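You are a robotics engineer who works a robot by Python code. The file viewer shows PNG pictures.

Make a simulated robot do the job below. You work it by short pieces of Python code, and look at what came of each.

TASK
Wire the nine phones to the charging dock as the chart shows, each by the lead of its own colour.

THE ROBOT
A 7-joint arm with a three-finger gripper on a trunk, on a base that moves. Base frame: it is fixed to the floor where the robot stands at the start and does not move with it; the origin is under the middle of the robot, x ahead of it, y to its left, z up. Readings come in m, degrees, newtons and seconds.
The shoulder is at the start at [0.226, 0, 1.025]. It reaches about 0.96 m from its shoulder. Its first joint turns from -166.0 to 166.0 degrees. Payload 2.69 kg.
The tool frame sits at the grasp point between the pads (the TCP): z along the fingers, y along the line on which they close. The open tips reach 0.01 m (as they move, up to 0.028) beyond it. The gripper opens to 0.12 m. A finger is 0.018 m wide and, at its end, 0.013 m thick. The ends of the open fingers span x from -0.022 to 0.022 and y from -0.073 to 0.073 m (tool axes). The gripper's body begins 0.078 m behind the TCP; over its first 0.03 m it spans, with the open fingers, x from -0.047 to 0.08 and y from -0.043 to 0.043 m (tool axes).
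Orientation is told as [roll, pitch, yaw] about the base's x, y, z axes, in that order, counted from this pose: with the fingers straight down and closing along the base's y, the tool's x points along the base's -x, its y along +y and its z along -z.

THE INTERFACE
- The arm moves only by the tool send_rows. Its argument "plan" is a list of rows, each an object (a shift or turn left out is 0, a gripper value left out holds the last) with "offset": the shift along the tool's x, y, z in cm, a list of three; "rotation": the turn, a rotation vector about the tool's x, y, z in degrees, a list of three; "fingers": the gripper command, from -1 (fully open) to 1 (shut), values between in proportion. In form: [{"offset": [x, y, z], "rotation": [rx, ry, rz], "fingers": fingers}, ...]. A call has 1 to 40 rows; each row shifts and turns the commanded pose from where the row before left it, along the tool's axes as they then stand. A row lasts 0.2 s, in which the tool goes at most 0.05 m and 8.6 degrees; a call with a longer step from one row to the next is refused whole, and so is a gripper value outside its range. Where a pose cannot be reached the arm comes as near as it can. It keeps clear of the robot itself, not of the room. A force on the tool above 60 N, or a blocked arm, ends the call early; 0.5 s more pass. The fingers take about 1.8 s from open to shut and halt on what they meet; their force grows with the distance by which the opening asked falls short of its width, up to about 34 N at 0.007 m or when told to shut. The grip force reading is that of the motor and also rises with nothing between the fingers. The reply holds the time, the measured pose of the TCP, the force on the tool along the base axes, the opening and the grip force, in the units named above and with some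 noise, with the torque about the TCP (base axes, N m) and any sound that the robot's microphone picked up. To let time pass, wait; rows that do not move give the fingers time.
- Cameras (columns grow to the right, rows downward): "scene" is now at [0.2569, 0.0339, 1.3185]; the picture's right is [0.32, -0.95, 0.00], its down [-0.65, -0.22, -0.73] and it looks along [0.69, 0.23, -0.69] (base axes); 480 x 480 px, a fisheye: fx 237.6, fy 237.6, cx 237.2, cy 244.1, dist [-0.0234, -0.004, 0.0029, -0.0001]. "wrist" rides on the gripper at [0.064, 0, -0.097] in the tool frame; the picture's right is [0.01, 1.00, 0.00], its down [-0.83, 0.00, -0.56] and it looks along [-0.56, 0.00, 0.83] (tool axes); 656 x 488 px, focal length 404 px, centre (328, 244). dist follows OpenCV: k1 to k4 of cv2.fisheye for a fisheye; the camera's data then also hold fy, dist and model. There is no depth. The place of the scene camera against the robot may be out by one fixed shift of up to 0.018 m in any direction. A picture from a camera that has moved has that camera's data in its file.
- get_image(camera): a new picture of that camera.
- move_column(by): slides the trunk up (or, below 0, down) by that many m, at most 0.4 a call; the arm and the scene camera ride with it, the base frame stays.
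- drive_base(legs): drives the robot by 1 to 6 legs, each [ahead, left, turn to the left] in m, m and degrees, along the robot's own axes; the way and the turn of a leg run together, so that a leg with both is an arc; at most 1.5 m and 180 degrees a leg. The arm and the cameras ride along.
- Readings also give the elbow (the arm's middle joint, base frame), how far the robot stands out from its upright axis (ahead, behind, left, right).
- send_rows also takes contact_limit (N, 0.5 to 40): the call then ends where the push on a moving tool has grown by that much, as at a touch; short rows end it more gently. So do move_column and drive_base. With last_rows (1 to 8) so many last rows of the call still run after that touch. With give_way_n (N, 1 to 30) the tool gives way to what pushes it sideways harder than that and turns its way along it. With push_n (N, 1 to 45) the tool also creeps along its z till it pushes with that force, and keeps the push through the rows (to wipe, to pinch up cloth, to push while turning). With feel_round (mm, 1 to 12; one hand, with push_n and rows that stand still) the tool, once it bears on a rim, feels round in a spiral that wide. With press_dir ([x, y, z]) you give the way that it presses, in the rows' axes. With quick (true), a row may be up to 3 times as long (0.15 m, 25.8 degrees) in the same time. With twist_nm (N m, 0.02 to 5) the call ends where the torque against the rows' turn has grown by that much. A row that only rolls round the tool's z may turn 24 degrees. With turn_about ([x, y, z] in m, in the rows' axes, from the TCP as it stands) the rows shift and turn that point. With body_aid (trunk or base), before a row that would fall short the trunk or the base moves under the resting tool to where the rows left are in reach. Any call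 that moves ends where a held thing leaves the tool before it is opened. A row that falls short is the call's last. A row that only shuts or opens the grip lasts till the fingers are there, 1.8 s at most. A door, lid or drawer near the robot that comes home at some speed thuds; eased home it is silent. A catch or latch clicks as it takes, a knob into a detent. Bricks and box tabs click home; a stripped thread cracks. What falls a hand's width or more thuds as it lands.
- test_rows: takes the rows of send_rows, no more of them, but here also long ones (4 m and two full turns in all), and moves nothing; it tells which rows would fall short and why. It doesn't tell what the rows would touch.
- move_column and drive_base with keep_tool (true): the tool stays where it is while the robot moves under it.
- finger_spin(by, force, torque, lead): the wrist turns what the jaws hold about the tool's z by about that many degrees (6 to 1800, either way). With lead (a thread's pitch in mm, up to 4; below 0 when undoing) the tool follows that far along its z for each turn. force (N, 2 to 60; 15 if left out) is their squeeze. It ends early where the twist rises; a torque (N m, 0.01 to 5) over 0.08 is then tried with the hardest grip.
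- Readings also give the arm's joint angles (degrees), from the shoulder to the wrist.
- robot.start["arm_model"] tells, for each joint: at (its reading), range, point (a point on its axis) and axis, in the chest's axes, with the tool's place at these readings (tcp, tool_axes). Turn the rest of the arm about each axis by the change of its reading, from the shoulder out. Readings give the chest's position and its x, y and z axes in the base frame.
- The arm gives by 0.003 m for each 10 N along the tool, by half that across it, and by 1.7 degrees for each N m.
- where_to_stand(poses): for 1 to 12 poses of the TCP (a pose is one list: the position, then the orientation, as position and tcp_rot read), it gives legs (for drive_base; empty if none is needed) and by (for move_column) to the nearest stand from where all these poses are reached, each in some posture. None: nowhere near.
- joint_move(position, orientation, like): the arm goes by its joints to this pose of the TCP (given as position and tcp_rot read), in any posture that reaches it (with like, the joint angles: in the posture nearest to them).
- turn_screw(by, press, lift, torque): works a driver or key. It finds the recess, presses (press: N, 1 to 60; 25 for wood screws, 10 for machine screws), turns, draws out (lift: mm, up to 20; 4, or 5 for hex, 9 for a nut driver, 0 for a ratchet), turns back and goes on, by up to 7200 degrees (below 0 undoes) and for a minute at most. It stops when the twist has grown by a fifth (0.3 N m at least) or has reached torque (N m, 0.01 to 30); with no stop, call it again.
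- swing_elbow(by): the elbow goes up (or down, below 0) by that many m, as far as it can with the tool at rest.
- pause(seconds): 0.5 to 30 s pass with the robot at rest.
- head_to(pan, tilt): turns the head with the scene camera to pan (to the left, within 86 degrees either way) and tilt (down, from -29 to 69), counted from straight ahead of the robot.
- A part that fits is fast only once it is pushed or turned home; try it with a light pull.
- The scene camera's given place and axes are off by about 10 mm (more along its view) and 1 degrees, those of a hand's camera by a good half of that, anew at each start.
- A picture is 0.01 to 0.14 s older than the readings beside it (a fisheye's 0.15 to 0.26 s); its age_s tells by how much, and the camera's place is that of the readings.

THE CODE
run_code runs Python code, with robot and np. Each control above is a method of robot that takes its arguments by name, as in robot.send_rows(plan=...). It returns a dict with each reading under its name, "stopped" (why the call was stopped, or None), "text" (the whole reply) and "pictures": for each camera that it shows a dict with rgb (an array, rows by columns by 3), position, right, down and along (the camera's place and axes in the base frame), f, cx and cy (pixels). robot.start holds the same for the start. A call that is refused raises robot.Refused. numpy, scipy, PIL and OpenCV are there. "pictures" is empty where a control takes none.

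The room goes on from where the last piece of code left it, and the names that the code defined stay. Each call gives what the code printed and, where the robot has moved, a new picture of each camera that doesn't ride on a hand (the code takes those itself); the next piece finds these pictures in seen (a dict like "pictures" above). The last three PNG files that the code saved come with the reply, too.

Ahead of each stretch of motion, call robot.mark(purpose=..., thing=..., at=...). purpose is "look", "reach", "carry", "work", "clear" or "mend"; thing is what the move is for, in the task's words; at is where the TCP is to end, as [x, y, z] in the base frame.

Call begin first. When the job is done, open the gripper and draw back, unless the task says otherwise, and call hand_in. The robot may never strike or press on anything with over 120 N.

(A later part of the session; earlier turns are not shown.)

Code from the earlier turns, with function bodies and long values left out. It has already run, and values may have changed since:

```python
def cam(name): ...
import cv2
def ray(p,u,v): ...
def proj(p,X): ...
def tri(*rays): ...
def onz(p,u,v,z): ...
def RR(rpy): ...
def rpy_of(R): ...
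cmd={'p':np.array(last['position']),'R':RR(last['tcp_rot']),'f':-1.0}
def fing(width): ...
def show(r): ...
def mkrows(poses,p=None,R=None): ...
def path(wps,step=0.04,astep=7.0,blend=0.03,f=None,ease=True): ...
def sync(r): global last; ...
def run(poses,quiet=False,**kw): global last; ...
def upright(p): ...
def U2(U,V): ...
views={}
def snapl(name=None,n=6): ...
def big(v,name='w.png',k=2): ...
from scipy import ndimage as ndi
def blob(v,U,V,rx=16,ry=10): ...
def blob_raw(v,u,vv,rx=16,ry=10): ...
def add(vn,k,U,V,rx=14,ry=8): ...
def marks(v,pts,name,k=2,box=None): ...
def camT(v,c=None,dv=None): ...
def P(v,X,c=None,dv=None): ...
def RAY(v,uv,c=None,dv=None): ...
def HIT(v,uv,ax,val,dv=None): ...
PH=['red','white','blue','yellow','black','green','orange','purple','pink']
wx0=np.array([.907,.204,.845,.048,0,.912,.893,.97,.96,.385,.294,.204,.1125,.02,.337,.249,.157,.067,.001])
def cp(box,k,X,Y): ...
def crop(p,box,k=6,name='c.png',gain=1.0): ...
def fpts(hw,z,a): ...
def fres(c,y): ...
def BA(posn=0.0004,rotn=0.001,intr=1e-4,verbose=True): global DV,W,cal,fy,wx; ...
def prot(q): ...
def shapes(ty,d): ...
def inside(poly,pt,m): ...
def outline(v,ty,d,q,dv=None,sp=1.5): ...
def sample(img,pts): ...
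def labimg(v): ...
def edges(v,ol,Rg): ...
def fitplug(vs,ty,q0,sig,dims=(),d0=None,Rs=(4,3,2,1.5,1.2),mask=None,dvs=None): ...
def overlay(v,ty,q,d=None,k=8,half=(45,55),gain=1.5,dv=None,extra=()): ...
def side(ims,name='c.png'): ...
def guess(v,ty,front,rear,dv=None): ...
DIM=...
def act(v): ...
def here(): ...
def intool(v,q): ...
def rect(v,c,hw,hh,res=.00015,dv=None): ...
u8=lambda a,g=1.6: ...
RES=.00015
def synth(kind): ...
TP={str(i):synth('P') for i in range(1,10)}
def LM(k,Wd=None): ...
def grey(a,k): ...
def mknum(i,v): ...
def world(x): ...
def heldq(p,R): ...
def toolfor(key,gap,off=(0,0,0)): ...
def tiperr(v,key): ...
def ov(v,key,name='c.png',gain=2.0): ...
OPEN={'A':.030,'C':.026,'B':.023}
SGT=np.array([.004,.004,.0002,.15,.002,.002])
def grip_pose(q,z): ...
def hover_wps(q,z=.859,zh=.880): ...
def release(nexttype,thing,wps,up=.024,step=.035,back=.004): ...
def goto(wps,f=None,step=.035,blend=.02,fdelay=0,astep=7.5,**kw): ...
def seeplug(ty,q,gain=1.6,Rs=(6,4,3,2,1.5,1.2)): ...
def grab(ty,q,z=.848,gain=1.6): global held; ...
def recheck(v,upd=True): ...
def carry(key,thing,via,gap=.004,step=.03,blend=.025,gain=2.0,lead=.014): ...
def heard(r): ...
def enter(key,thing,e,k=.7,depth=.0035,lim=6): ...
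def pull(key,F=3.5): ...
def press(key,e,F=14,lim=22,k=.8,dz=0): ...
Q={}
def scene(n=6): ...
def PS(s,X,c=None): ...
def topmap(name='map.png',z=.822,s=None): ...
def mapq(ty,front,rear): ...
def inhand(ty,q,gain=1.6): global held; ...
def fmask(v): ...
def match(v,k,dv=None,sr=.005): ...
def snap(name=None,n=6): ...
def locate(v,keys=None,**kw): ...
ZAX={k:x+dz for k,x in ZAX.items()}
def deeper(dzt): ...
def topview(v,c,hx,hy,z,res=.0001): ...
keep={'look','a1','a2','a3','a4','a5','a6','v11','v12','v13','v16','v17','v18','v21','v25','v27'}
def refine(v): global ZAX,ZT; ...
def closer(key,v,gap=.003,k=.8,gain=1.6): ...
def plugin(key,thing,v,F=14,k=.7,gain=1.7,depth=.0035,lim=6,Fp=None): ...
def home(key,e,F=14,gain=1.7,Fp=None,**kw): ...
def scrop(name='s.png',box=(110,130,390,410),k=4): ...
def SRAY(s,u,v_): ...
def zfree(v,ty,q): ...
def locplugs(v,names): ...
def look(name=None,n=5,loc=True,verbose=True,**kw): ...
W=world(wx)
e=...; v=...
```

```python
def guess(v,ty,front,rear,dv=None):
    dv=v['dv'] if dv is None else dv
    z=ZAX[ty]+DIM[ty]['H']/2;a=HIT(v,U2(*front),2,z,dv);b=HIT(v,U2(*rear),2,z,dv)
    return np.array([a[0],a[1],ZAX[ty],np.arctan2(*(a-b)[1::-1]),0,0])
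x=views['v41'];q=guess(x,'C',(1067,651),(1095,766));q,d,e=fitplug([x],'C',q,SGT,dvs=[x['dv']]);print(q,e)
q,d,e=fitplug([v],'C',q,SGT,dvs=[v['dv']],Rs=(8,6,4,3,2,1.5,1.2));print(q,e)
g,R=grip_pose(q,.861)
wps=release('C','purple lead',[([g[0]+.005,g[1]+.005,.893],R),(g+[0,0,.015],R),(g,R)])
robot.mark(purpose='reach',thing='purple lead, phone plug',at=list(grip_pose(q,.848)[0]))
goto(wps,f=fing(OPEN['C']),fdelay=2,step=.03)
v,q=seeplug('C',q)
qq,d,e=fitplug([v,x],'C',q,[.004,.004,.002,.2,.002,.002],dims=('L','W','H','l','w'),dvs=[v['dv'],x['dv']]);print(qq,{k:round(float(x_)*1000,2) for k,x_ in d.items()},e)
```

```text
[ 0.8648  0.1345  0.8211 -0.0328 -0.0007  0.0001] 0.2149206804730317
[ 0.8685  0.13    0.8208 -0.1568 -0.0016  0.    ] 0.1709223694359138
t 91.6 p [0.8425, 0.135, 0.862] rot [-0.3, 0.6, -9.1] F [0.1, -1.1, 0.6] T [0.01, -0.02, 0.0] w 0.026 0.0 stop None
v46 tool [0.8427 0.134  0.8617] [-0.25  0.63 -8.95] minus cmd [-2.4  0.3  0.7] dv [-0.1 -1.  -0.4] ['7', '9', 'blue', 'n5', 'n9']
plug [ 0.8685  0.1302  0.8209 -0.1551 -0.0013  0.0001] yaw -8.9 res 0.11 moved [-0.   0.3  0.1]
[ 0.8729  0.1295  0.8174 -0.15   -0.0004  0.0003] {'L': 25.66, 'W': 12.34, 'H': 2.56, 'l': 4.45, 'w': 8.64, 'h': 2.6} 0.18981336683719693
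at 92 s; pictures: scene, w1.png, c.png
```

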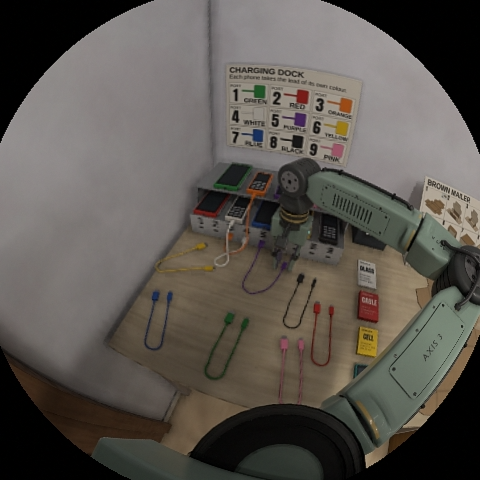

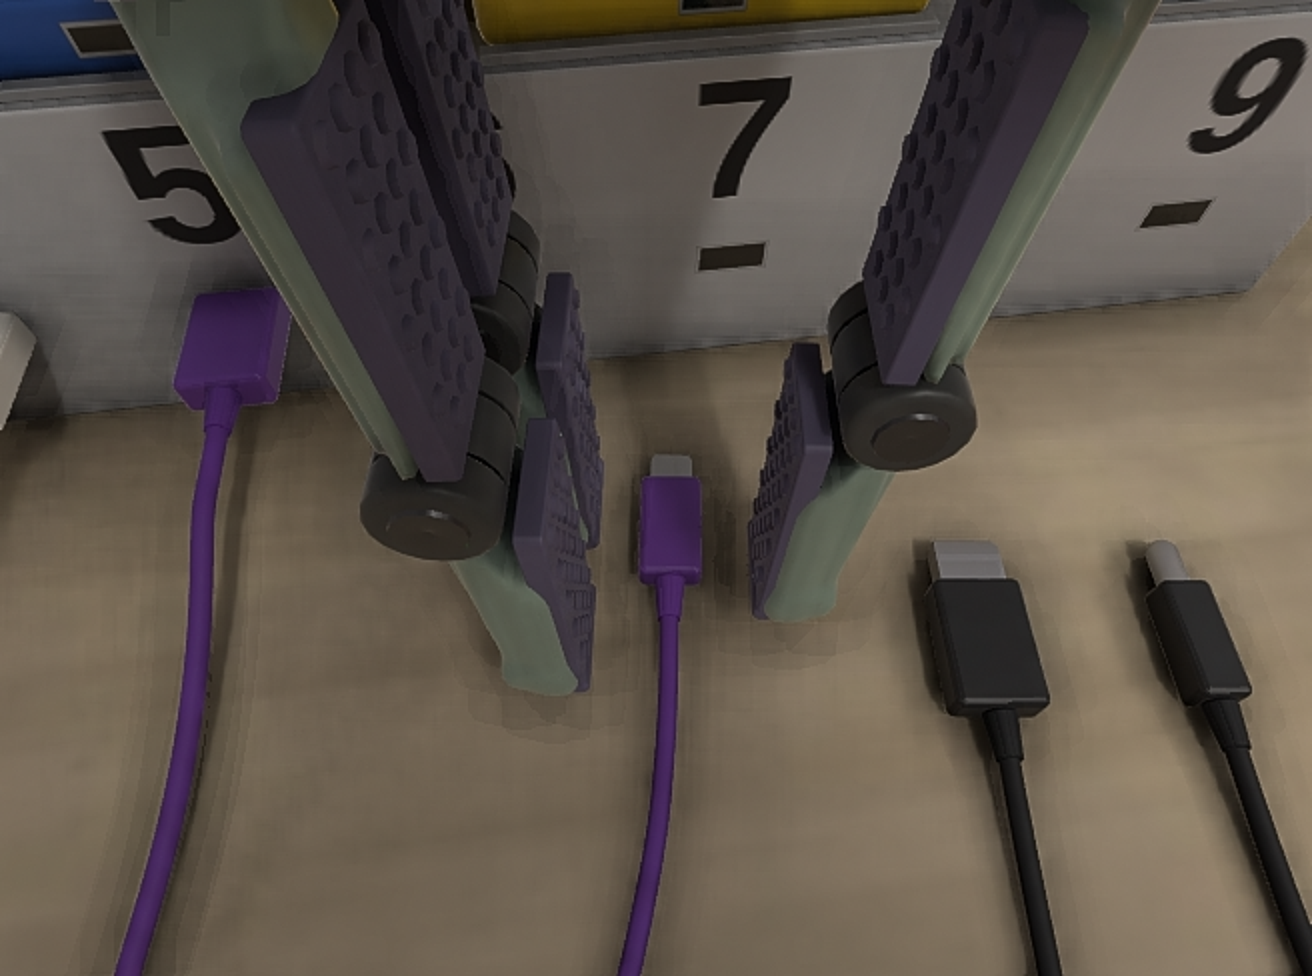

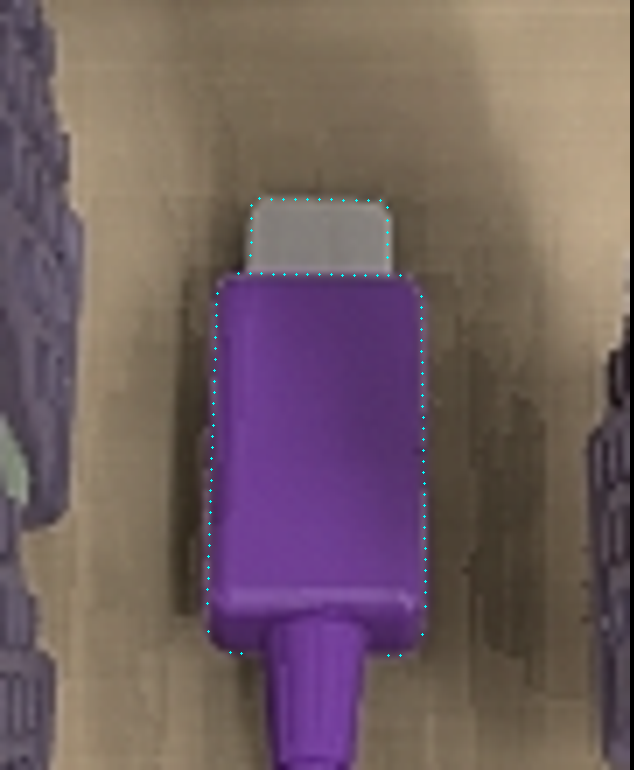

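```python
x=views['v45']
qq,d,e=fitplug([v,x],'C',q,[.004,.004,.002,.2,.002,.002],dims=('L','W','H','l','w'),dvs=[v['dv'],x['dv']]);print(qq,{k:round(float(x_)*1000,2) for k,x_ in d.items()},e,ZAX)
q[2]=ZAX['C']
qq,d,e=fitplug([v],'C',q,[.004,.004,.00002,.2,.001,.001],dims=('L','W','l','w'),dvs=[v['dv']]);print(qq,{k:round(float(x_)*1000,2) for k,x_ in d.items()},e)
DIM['C'].update(d);q=qq
v=grab('C',q,z=.8481)
```

```text
[ 0.8684  0.1302  0.8214 -0.158  -0.0015  0.    ] {'L': 21.66, 'W': 11.75, 'H': 5.99, 'l': 6.26, 'w': 8.32, 'h': 2.6} 0.08510920096063945 {'A': np.float64(0.8219282769613435), 'B': np.float64(0.8219282769613435), 'C': np.float64(0.8214282769613435)}
[ 0.8682  0.1303  0.8214 -0.1562 -0.0013  0.0001] {'L': 21.4, 'W': 11.75, 'H': 6.5, 'l': 6.34, 'w': 8.38, 'h': 2.6} 0.07298851014209697
t 93.1 p [0.8443, 0.1341, 0.8498] rot [-0.1, 0.1, -9.0] F [0.0, 0.4, 0.8] T [-0.01, 0.0, -0.05] w 0.026 0.0 stop None
t 94.1 p [0.8444, 0.1341, 0.8498] rot [-0.1, 0.1, -9.0] F [-0.7, 0.4, -0.6] T [-0.01, 0.02, -0.03] w 0.0121 33.7 stop None
v47 tool [0.8443 0.1331 0.8482] [-0.06  0.1  -8.93] minus cmd [-0.4 -0.9  0.1] dv [ 1.3 -0.7 -0.9] ['7', '9', 'n5', 'n7', 'n9']
gripped [ 0.8679  0.1291  0.8214 -0.1704 -0.0017  0.0005] shift mm [-0.24 -1.2  -0.03] in tool [-0.024  -0.0003  0.0268] yaw -0.84 res 0.15 w 0.0121
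at 94 s; pictures: scene, w1.png, c.png
```

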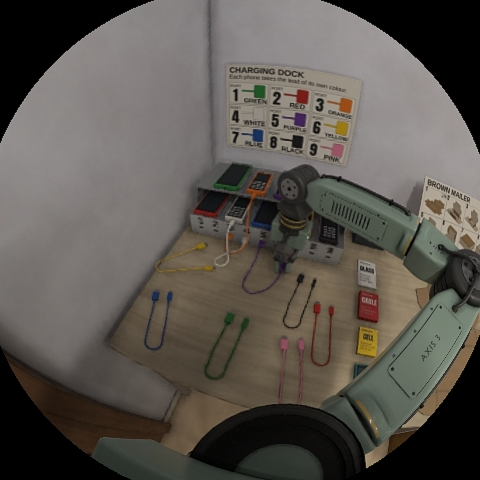

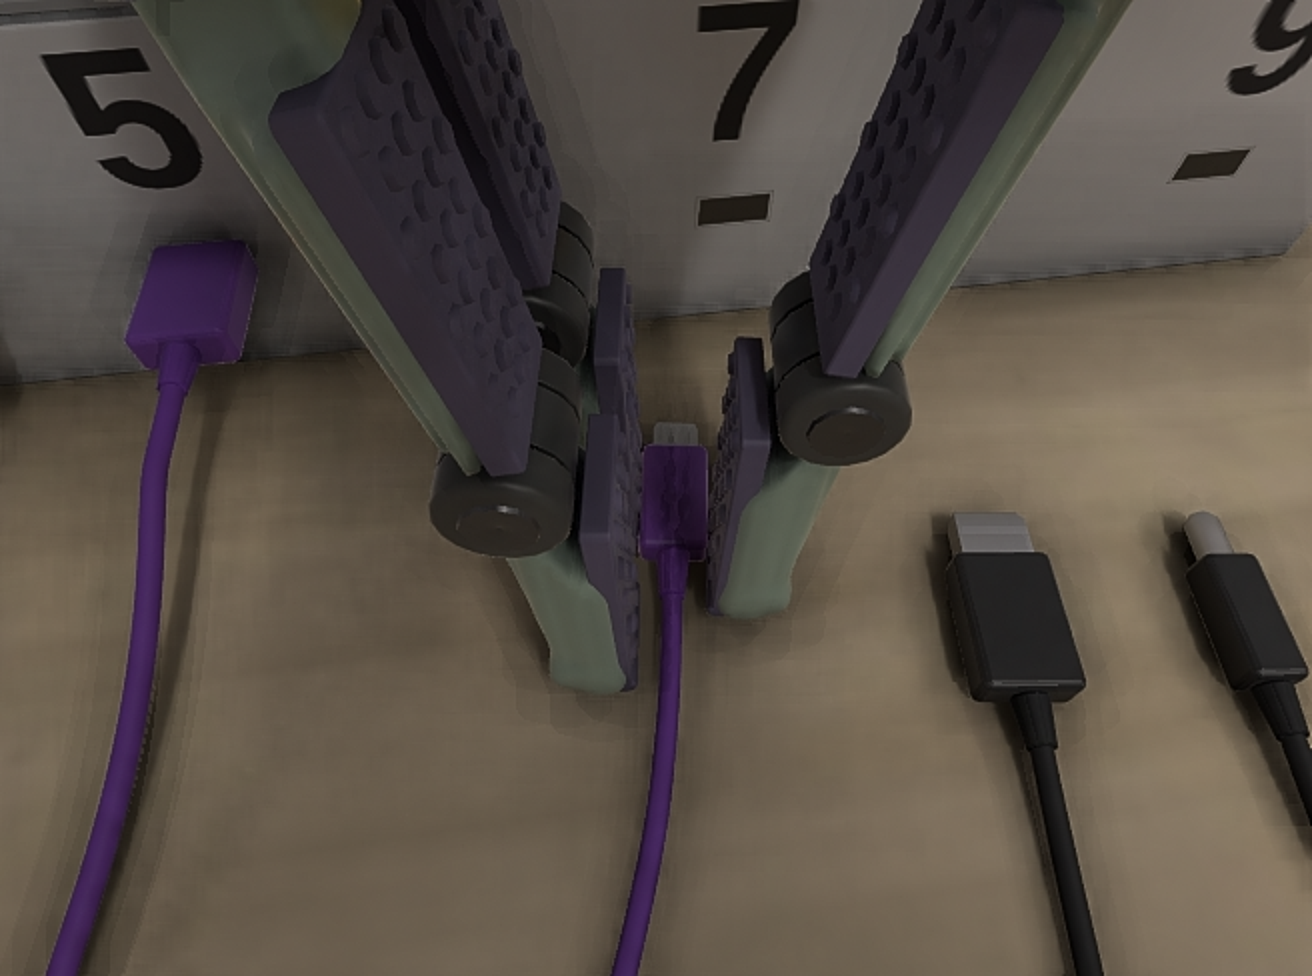

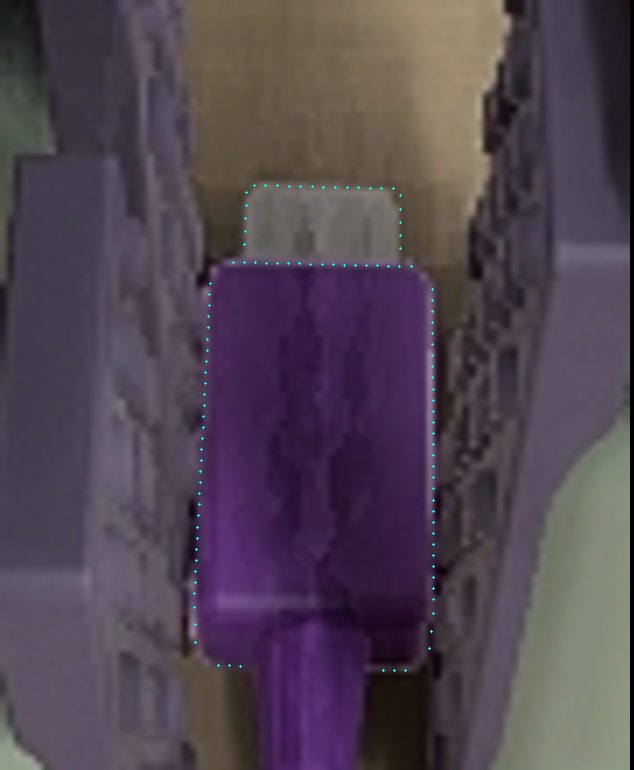

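```python
v=carry('purple','purple lead to the purple phone',[(cmd['p']+[0,0,.05],[0,0,-6]),([.87,.155,.985],[0,0,0])],gap=.005,gain=1.6,blend=.04)
```

```text
t 96.5 p [0.9313, 0.1635, 0.9889] rot [0.0, 0.1, 0.6] F [0.3, 0.5, 0.8] T [-0.04, -0.02, -0.01] w 0.0121 33.6 stop None
v48 tool [0.9317 0.1631 0.9885] [0.01 0.16 0.45] minus cmd [ 0.4 -0.7  0.7] dv [-0.4 -0.6 -0.1] ['7', '8', 'pink', 'n8', 'n9']
tip - socket mm [-4.63 -0.96  0.68] plug ypr [-0.38  0.06  0.06]
in-hand shift mm [ 0.05  0.03 -0.02] yaw 0.06 res 0.12
at 97 s; pictures: scene, w1.png, c.png
```

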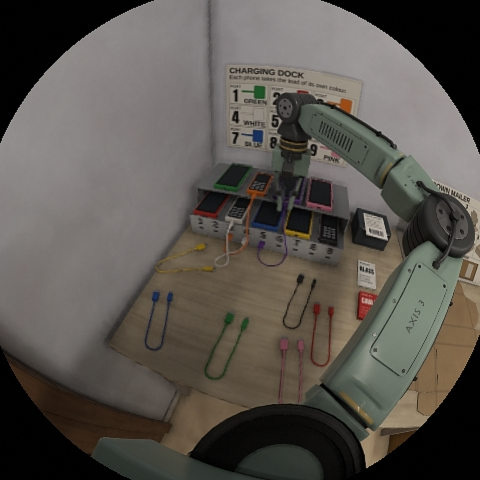

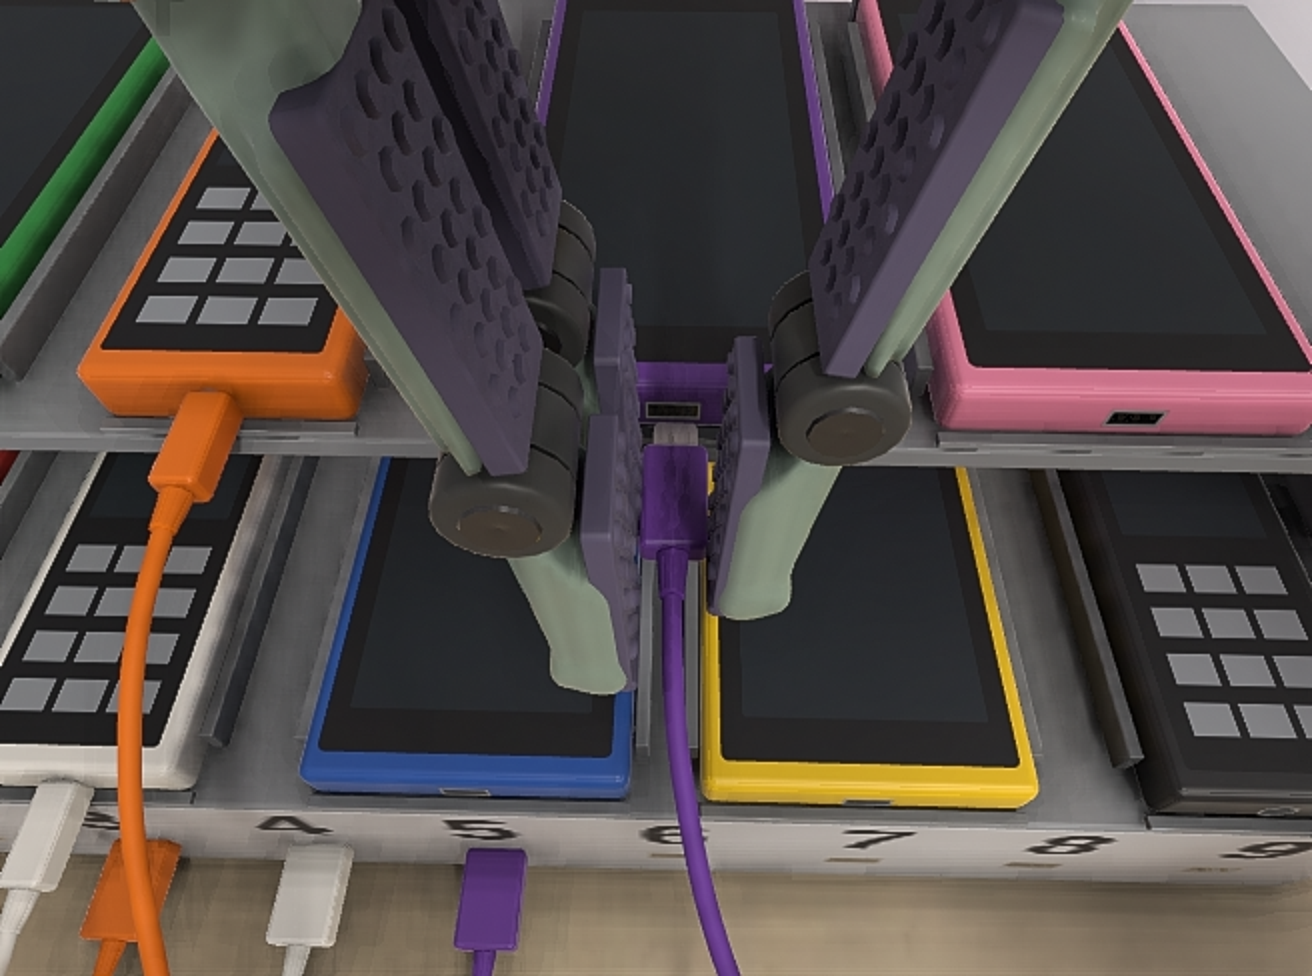

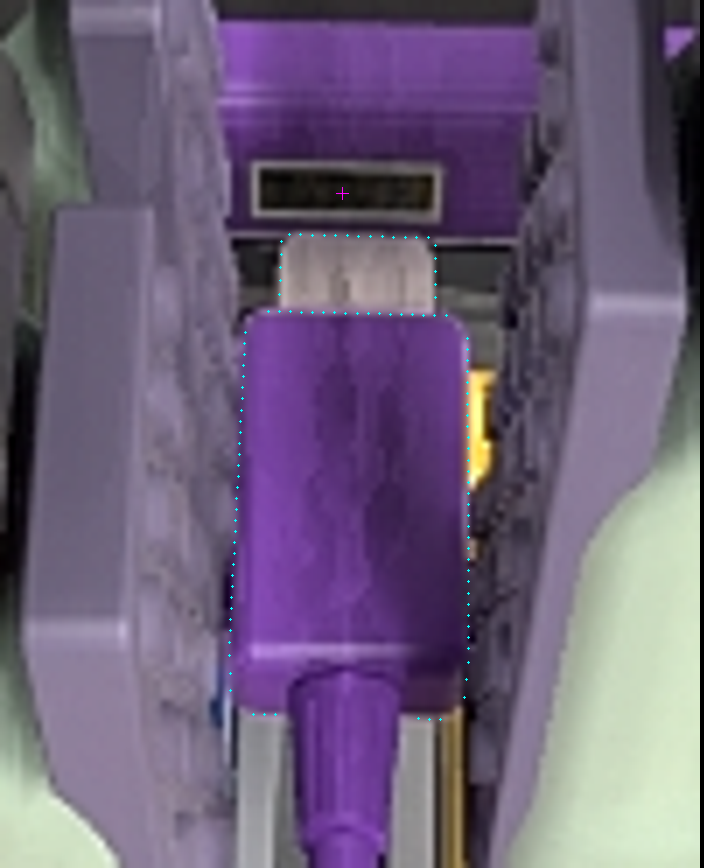

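```python
def synth2(kind,out):
    hw,hh={'C':(.0062,.0034),'B':(.005,.0048)}[kind]
    ny,nz=int(round(hw/RES)),int(round(hh/RES));s=5
    yy,zz=np.meshgrid((np.arange((2*ny+1)*s)-((2*ny+1)*s-1)/2)*RES/s,(np.arange((2*nz+1)*s)-((2*nz+1)*s-1)/2)*RES/s)
    if kind=='C': t=np.where((abs(yy)<.0047)&(abs(zz)<.0018),.2,np.where((abs(yy)<.0054)&(abs(zz)<.0025),1.,out))
    else: t=np.where(yy**2+zz**2<.0034**2,.2,np.where(yy**2+zz**2<.004**2,1.,out))
    return ndi.gaussian_filter(cv2.resize(t.astype(np.float32),(2*ny+1,2*nz+1),interpolation=cv2.INTER_AREA),1.5)
for k in('red','blue','yellow','green','purple'): TP[k]=synth2('C',.25)
TP['black']=synth2('B',.3)
def grey(a,k): return np.ascontiguousarray(a.min(2) if k in('red','blue','yellow','green','purple','black') else a.max(2) if k in PH else a.mean(2),dtype=np.float32)
for n in('v40','v38','v46','v41'): locate(views[n]);keep.add(n)
locate(v);refine(v)
v=closer('purple',v,gap=.0018,k=.65)
```

```text
v40 dv [-0.01 -1.68 -1.07  0.49 -0.34 -0.58] {'8': (0.98, 0.2, 0.3), '9': (0.98, 0.0, 0.1), 'yellow': (0.85, -0.1, -0.2), 'black': (0.86, -0.3, -0.2), 'n4': (0.96, -0.0, 0.1), 'n6': (0.98, 0.1, 0.1), 'n8': (0.96, 0.1, -0.0), 'n9': (0.96, 0.0, -0.1)}
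v38 dv [-0.83 -0.19 -0.06 -0.1   0.08 -0.1 ] {'1': (0.92, -0.0, 0.0), '2': (0.94, 0.1, 0.1), '7': (0.94, 0.0, 0.1), '8': (0.92, -0.1, 0.2), '9': (0.93, -0.1, 0.0), 'n2': (0.93, -0.0, -0.2), 'n8': (0.93, 0.1, -0.1), 'n9': (0.95, 0.1, -0.2)}
v46 dv [-0.05 -0.96 -0.43 -1.2  -0.2   0.41] {'7': (0.98, -0.0, 0.2), '9': (0.99, 0.0, 0.1), 'blue': (0.9, -0.2, -0.2), 'n5': (0.95, 0.4, -0.0), 'n9': (0.95, -0.1, -0.1)}
v41 dv [-1.1  -0.14 -0.08 -0.05 -0.87 -0.05] {'5': (0.93, 0.0, 0.3), '6': (0.99, 0.1, 0.2), '7': (0.99, 0.0, 0.2), 'blue': (0.87, -0.0, -0.2), 'yellow': (0.92, -0.2, -0.2), 'n5': (0.95, 0.2, -0.1), 'n6': (0.97, -0.1, 0.0), 'n7': (0.99, 0.1, -0.0)}
v48 dv [-0.42 -0.65 -0.11 -0.5  -0.03 -0.6 ] {'7': (0.92, -0.1, 0.2), '8': (0.9, -0.0, 0.4), 'pink': (0.87, 0.1, 0.0), 'n8': (0.94, 0.0, -0.3), 'n9': (0.93, -0.0, -0.3)}
rms px 0.09139118704762889 cost 88.14190420425467
cal [ 0.0016 -0.0025 -0.0008 -0.0063  0.0115 -0.009   0.     -0.    ] 
 sd [0.0002 0.0003 0.0006 0.0008 0.0009 0.0011 0.0001 0.0001]
wx [0.9052 0.2091 0.8466 0.0482 0.0025 0.9086 0.8958 0.9665 0.9612 0.3895 0.2994 0.2092 0.1191 0.0289 0.3447 0.2544 0.1642 0.0739 0.0007] 
 sd [0.0004 0.0003 0.0007 0.     0.0014 0.0004 0.0007 0.0004 0.0007 0.0003 0.0003 0.0003 0.0003 0.0003 0.0003 0.0003 0.0003 0.0003 0.    ] 
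fy [ 0.0088 -0.0003  0.0093  0.0272]
tip - socket mm [-4.57 -1.08  0.61] plug ypr [-0.39  0.05  0.09]
t 97.0 p [0.9351, 0.1658, 0.9887] rot [0.0, 0.2, 0.5] F [0.4, -0.3, 0.1] T [-0.02, 0.02, 0.02] w 0.0121 33.9 stop None
v49 tool [0.934  0.164  0.9883] [0.01 0.17 0.37] minus cmd [-0.5  0.1 -0. ] dv [-0.7 -0.6  1.4] ['7', '8', 'pink', 'n8', 'n9']
tip - socket mm [-2.35 -0.3   0.19] plug ypr [-0.47  0.07  0.06]
at 97 s; pictures: scene, c.png
```

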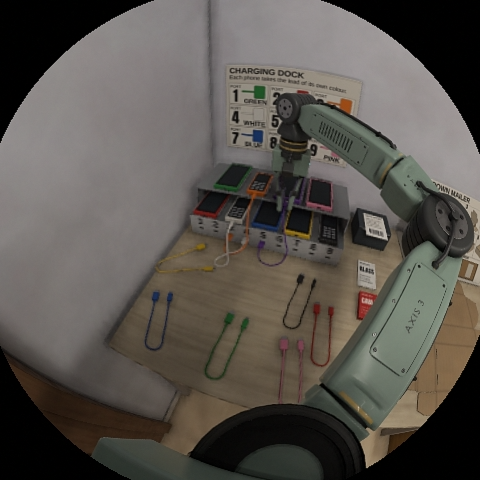

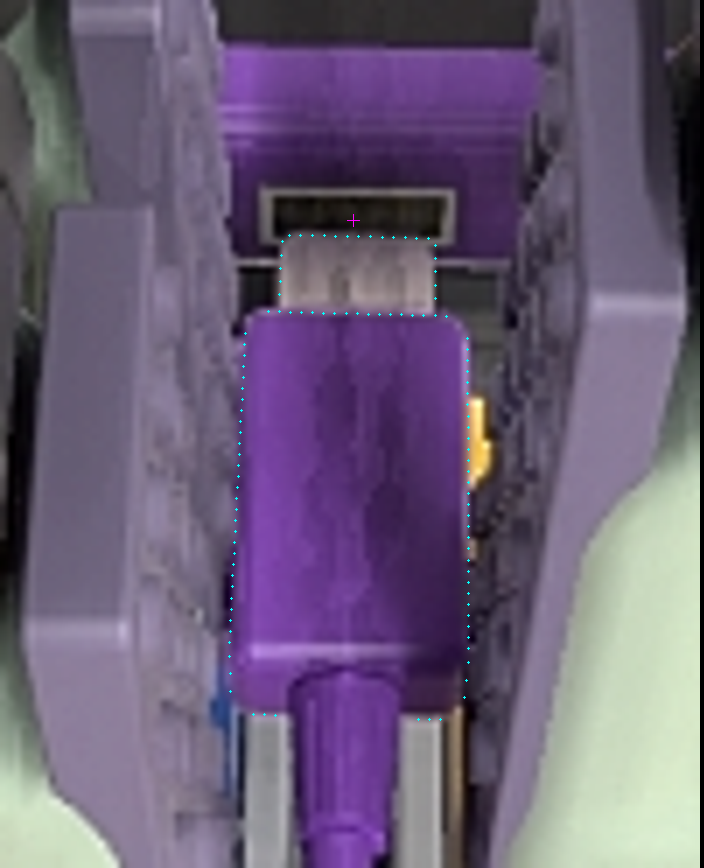

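```python
W['purple']=W['purple']+[0,-.0003,.0001]
v,e=plugin('purple','purple lead into the purple phone',v,F=13,k=.5,gain=1.6,depth=.004)
```

```text
tip - socket mm [-2.35  0.    0.09] plug ypr [-0.47  0.07  0.06]
t 98.6 p [0.9367, 0.1643, 0.9876] rot [0.1, 0.4, 0.6] F [-1.2, -0.2, -0.8] T [0.01, 0.12, 0.01] w 0.0121 34.2 stop stopped in row 4: the force on the tool changed by as much as was asked; the commanded pose now lies on the row's line, as far along as the tool got
[]
v50 tool [0.9386 0.164  0.9882] [0.12 0.25 0.46] minus cmd [ 1.9 -0.3  0.6] dv [ 0.2 -0.3 -0.2] ['7', '8', 'pink']
tip - socket mm [ 2.29  0.1  -0.01] plug ypr [-0.38  0.15  0.17]
t 99.8 p [0.9433, 0.1653, 0.9876] rot [-0.2, 0.6, 0.7] F [-12.1, 0.1, -1.8] T [0.02, 0.33, 0.01] w 0.0121 33.8 stop None
['heard: snap'] None
v51 tool [0.9439 0.164  0.9878] [-0.1   0.55  0.73] minus cmd [-3.5  0.  -0.4] dv [0.4 0.2 0.5] ['7', 'pink']
tip - socket mm [ 7.44  0.08 -0.6 ] plug ypr [-0.11  0.45 -0.06]
t 100.7 p [0.9426, 0.1635, 0.9899] rot [-0.1, -0.2, 0.7] F [0.0, 0.0, 0.0] T [-0.01, 0.01, 0.01] w 0.0121 34.2 stop None
[] [-0.03, 0.1, -1.34]
v52 tool [0.9431 0.1639 0.9889] [-0.05 -0.25  0.64] minus cmd [ 5.1 -0.1  1.1] dv [0.8 0.  0.3] ['7', 'pink']
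tip - socket mm [ 6.96 -0.06  0.91] plug ypr [-0.19 -0.36  0.01]
HOME
at 101 s; pictures: scene, c.png
```

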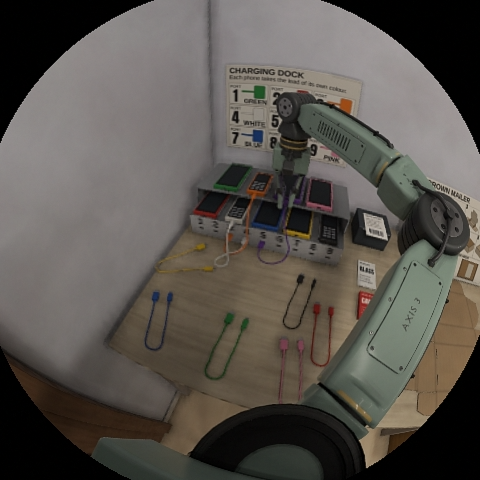

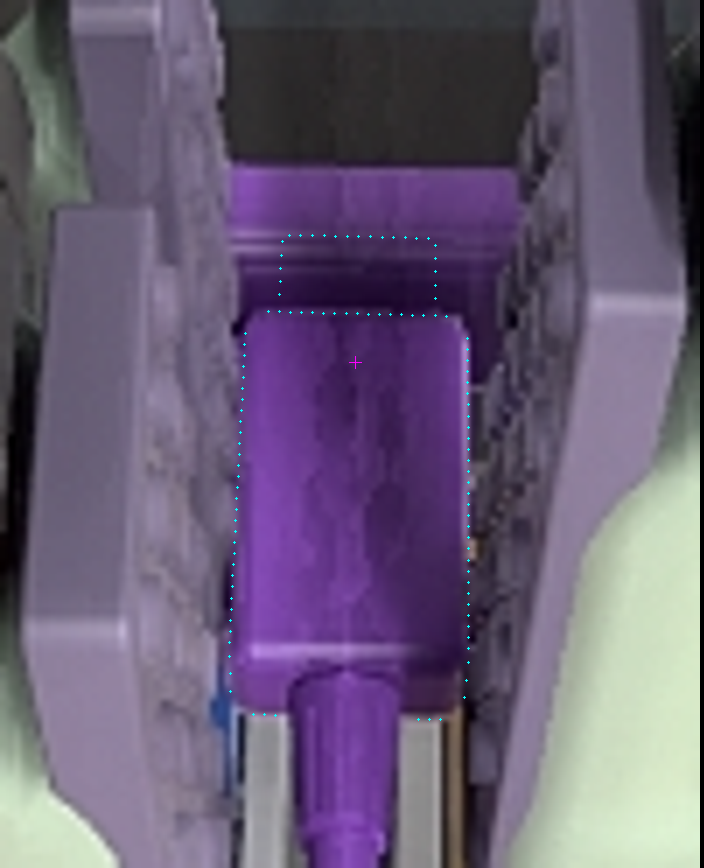

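```python
q=Q['blueC'].copy();q[2]=ZAX['C'];q[4:]=0
g,R=grip_pose(q,.861)
wps=release('C','purple lead',[([.78,.27,1.0],[0,0,10]),([g[0]+.01,g[1]-.006,.91],R),(g+[0,0,.02],R),(g,R)])
robot.mark(purpose='reach',thing='blue lead, phone plug',at=list(grip_pose(q,.848)[0]))
goto(wps,f=fing(OPEN['C']),fdelay=2,blend=.04,step=.042)
v,q=seeplug('C',q);print(zfree(v,'C',q))
```

```text
t 104.6 p [0.6456, 0.3737, 0.8615] rot [0.0, 0.0, 20.8] F [0.4, -0.1, -0.2] T [0.02, -0.01, -0.02] w 0.0262 0.0 stop None
no landmarks
v53 tool [0.6466 0.3745 0.8612] [-0.06 -0.01 20.65] minus cmd [-0.5  0.1  0.2] dv [ 0.   0.  -0.3] []
plug [0.6719 0.3841 0.8217 0.3385 0.0002 0.0001] yaw 19.4 res 0.12 moved [2.5 1.4 0.1]
[np.float64(0.34), np.float64(-0.35), np.float64(0.8)]
at 105 s; pictures: scene, w1.png, c.png
```

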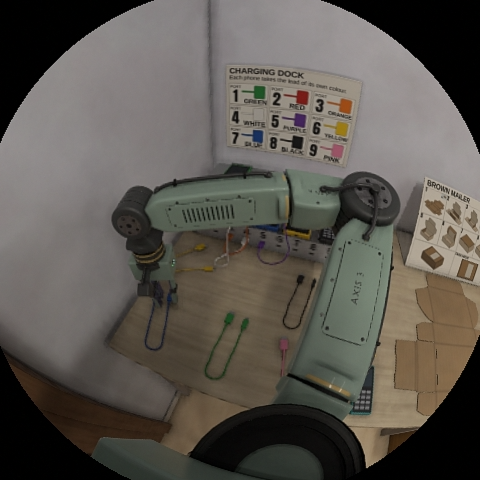

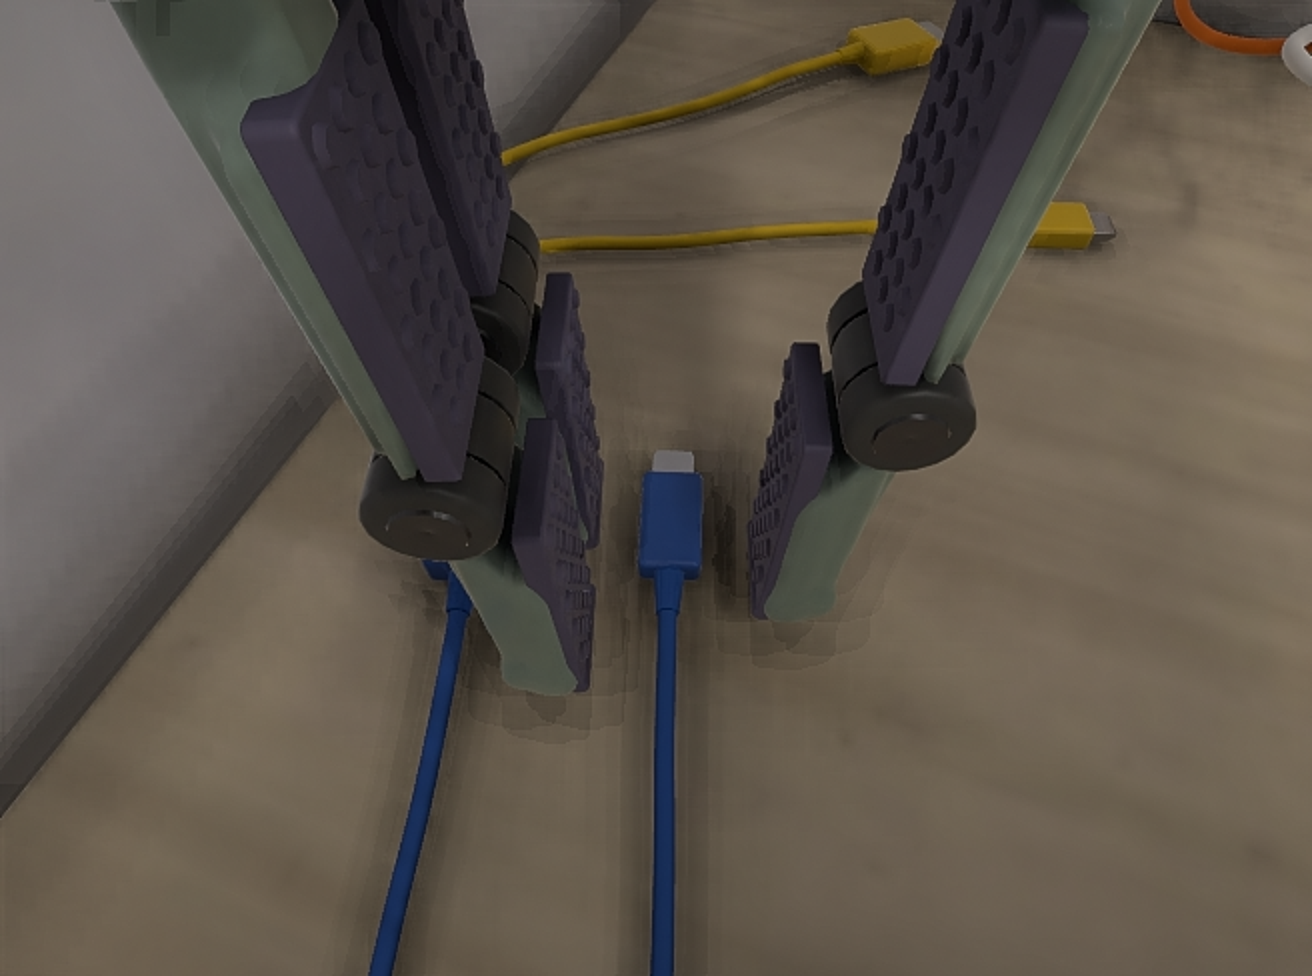

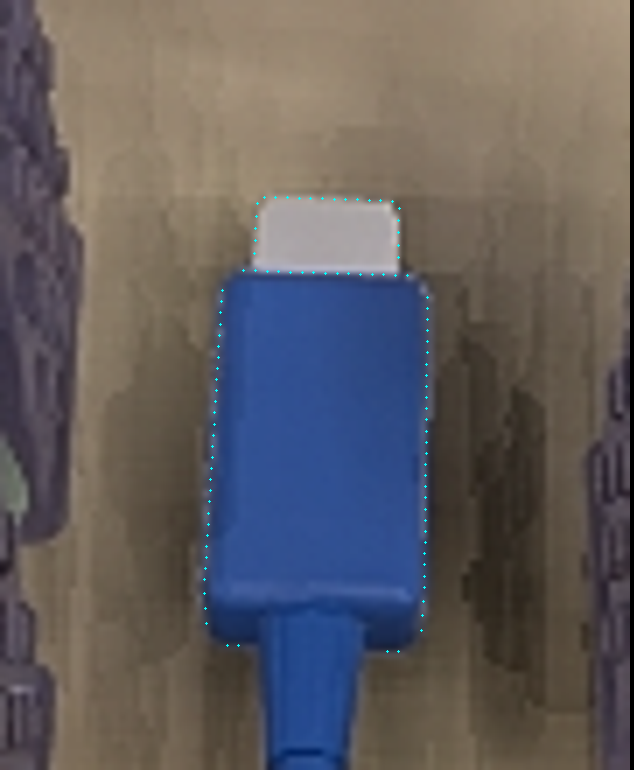

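```python
v=grab('C',q,z=.8481);print(zfree(v,'C',heldq(v['P'],v['RR'])),zfree(views['v47'],'C',np.array([0.8679,0.1291,0.8214,-0.1704,0,0])))
```

```text
t 106.0 p [0.6477, 0.376, 0.848] rot [-0.1, 0.0, 19.7] F [0.2, 0.6, 0.7] T [0.0, 0.0, 0.0] w 0.0262 0.1 stop None
t 107.0 p [0.6478, 0.376, 0.8479] rot [-0.1, 0.0, 19.7] F [-0.2, -0.1, -0.2] T [0.0, -0.03, -0.01] w 0.0123 34.0 stop None
no landmarks
v54 tool [0.6465 0.3767 0.8482] [-0.06  0.03 19.7 ] minus cmd [-2.9  0.4  0.1] dv [ 0.   0.  -0.2] []
gripped [ 0.6713  0.3852  0.8219  0.3294 -0.      0.0003] shift mm [-0.61  1.13  0.22] in tool [-0.0262 -0.0002  0.0264] yaw -0.83 res 0.2 w 0.0123
[np.float64(0.79), np.float64(0.32), np.float64(1.49)] [np.float64(-0.47), np.float64(-0.44), np.float64(-0.92)]
at 107 s; pictures: scene, w1.png, c.png
```

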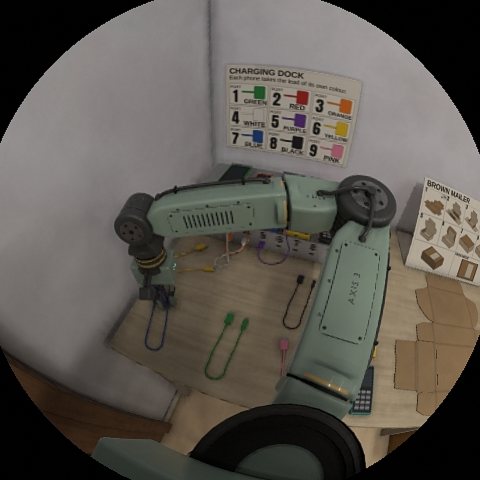

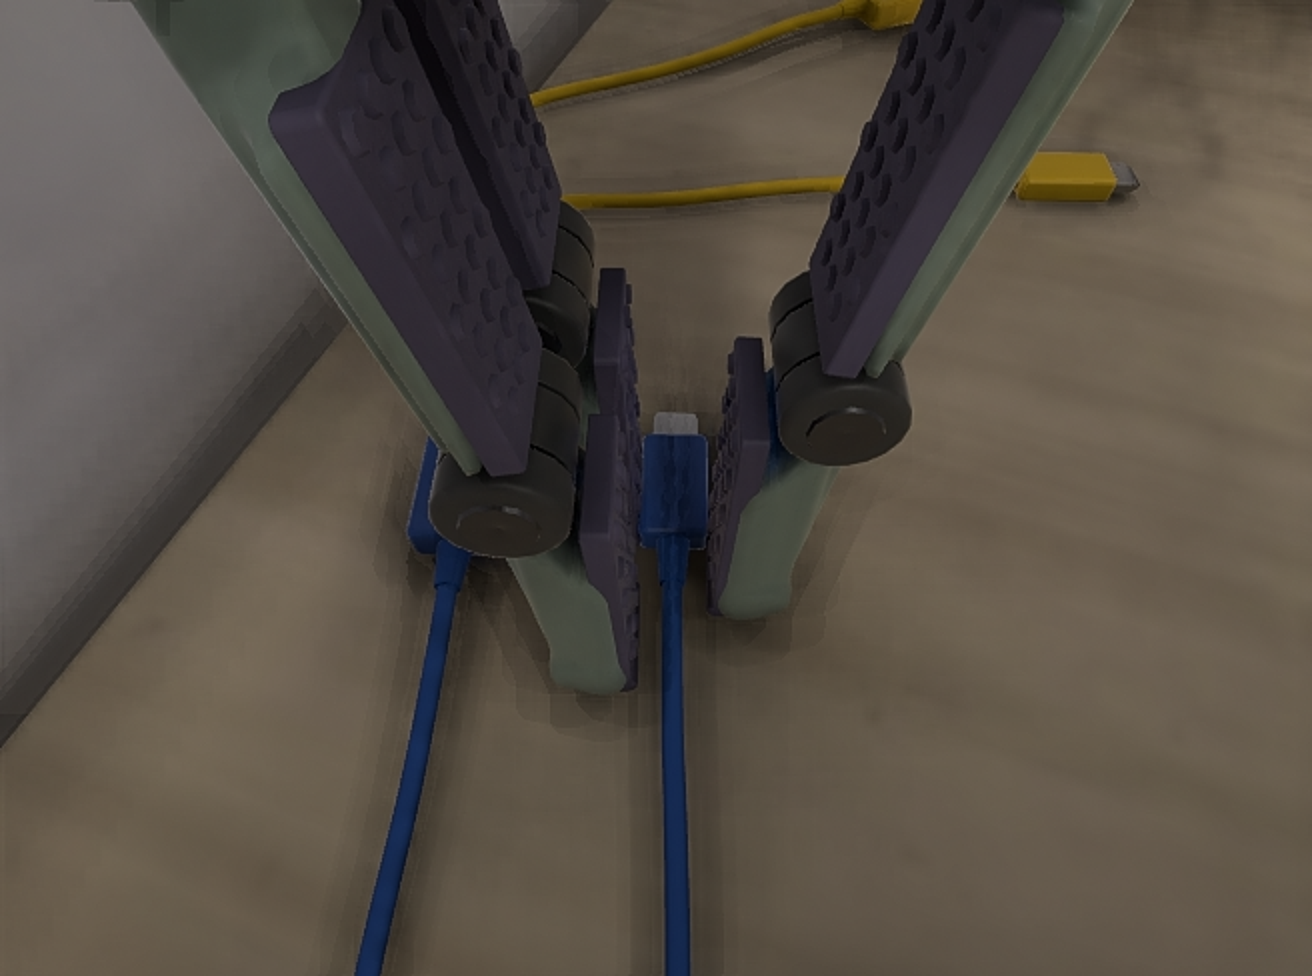

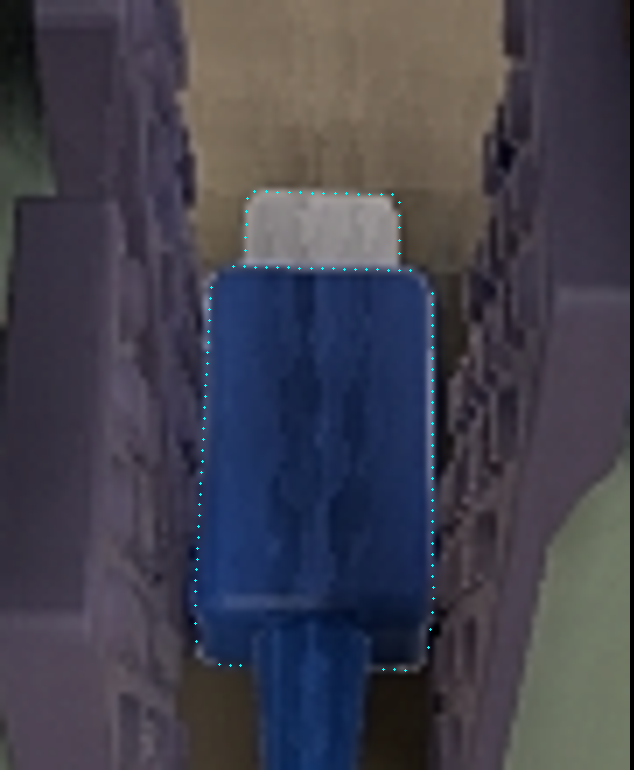

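```python
deeper(-.0004)
robot.mark(purpose='carry',thing='blue lead to the blue phone',at=[.87,.209,.922])
goto([([.655,.37,.93],[0,0,12]),([.70,.29,1.0],[0,0,0]),([.755,.185,1.0],[0,0,0])],blend=.05,step=.03)
s=scrop();v=look();big(v)
```

```text
t 109.9 p [0.7559, 0.1848, 0.9989] rot [0.0, 0.0, -0.1] F [-0.1, 0.4, 0.0] T [0.03, 0.04, 0.03] w 0.0123 33.8 stop None
v55 tool [0.7554 0.1843 0.9989] [-0.08  0.   -0.05] minus cmd [ 0.4 -0.7 -1.1] dv [ 0.2 -0.5  0.2] ['1', '2', '8', '9', 'red', 'n2', 'n6', 'n8', 'n9']
at 111 s; pictures: scene, s.png, w.png
```

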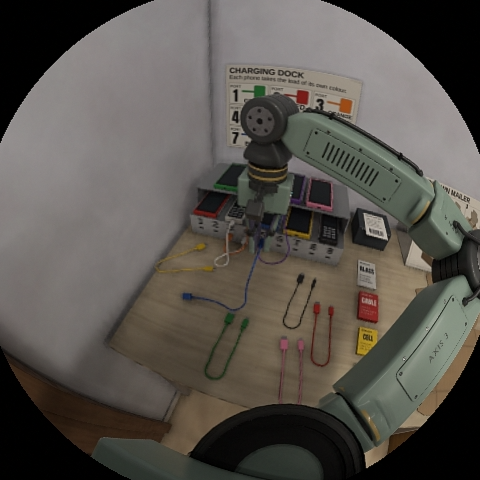

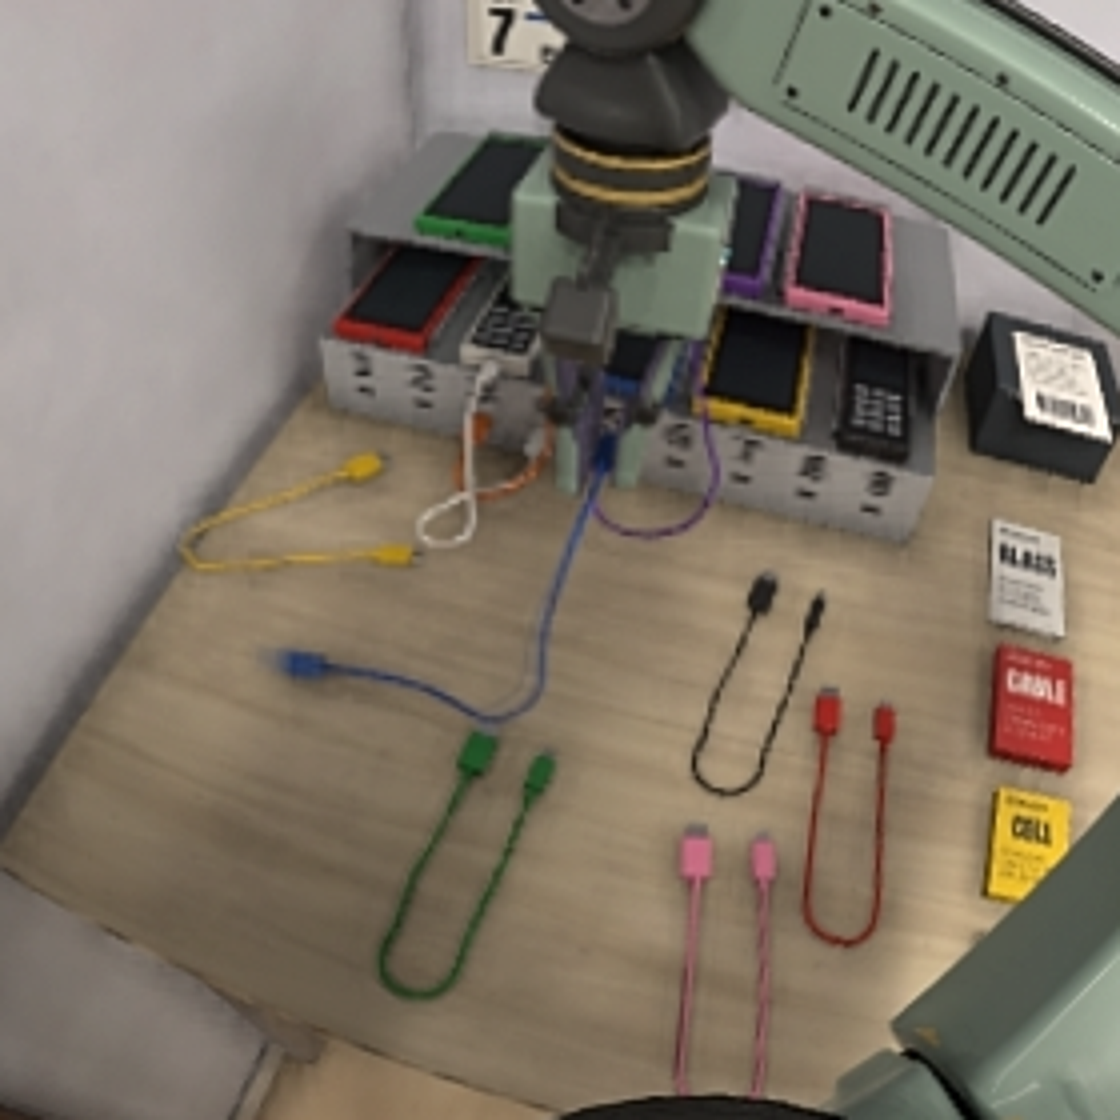

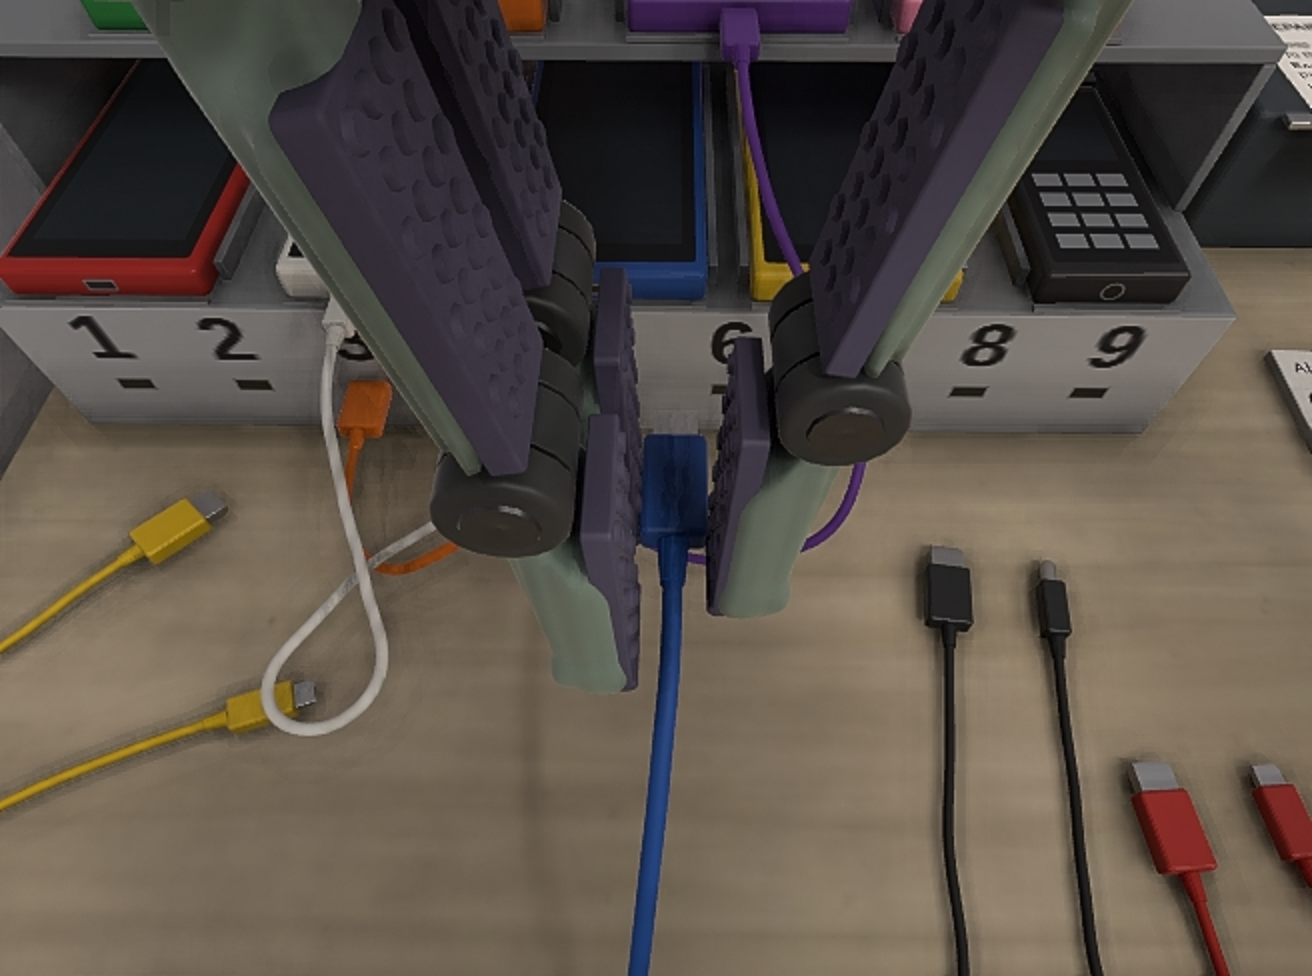

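```python
v=carry('blue','blue lead to the blue phone',[([.80,.207,.932],[0,0,0])],step=.025,gain=1.8,gap=.0045)
```

```text
t 113.0 p [0.8727, 0.2091, 0.922] rot [0.3, 0.4, 0.6] F [0.0, 0.3, -0.1] T [0.01, 0.01, 0.02] w 0.0123 33.8 stop None
v56 tool [0.8717 0.208  0.9204] [0.3  0.39 0.48] minus cmd [-0.1 -1.  -1.4] dv [-1.4 -0.3 -0.9] ['2', '6', '7', '8', 'blue', 'n2', 'n6']
tip - socket mm [-4.76 -1.17 -1.57] plug ypr [-0.34  0.37  0.35]
in-hand shift mm [ 0.09  0.29 -0.02] yaw 1.46 res 0.2
at 113 s; pictures: scene, w1.png, c.png
```

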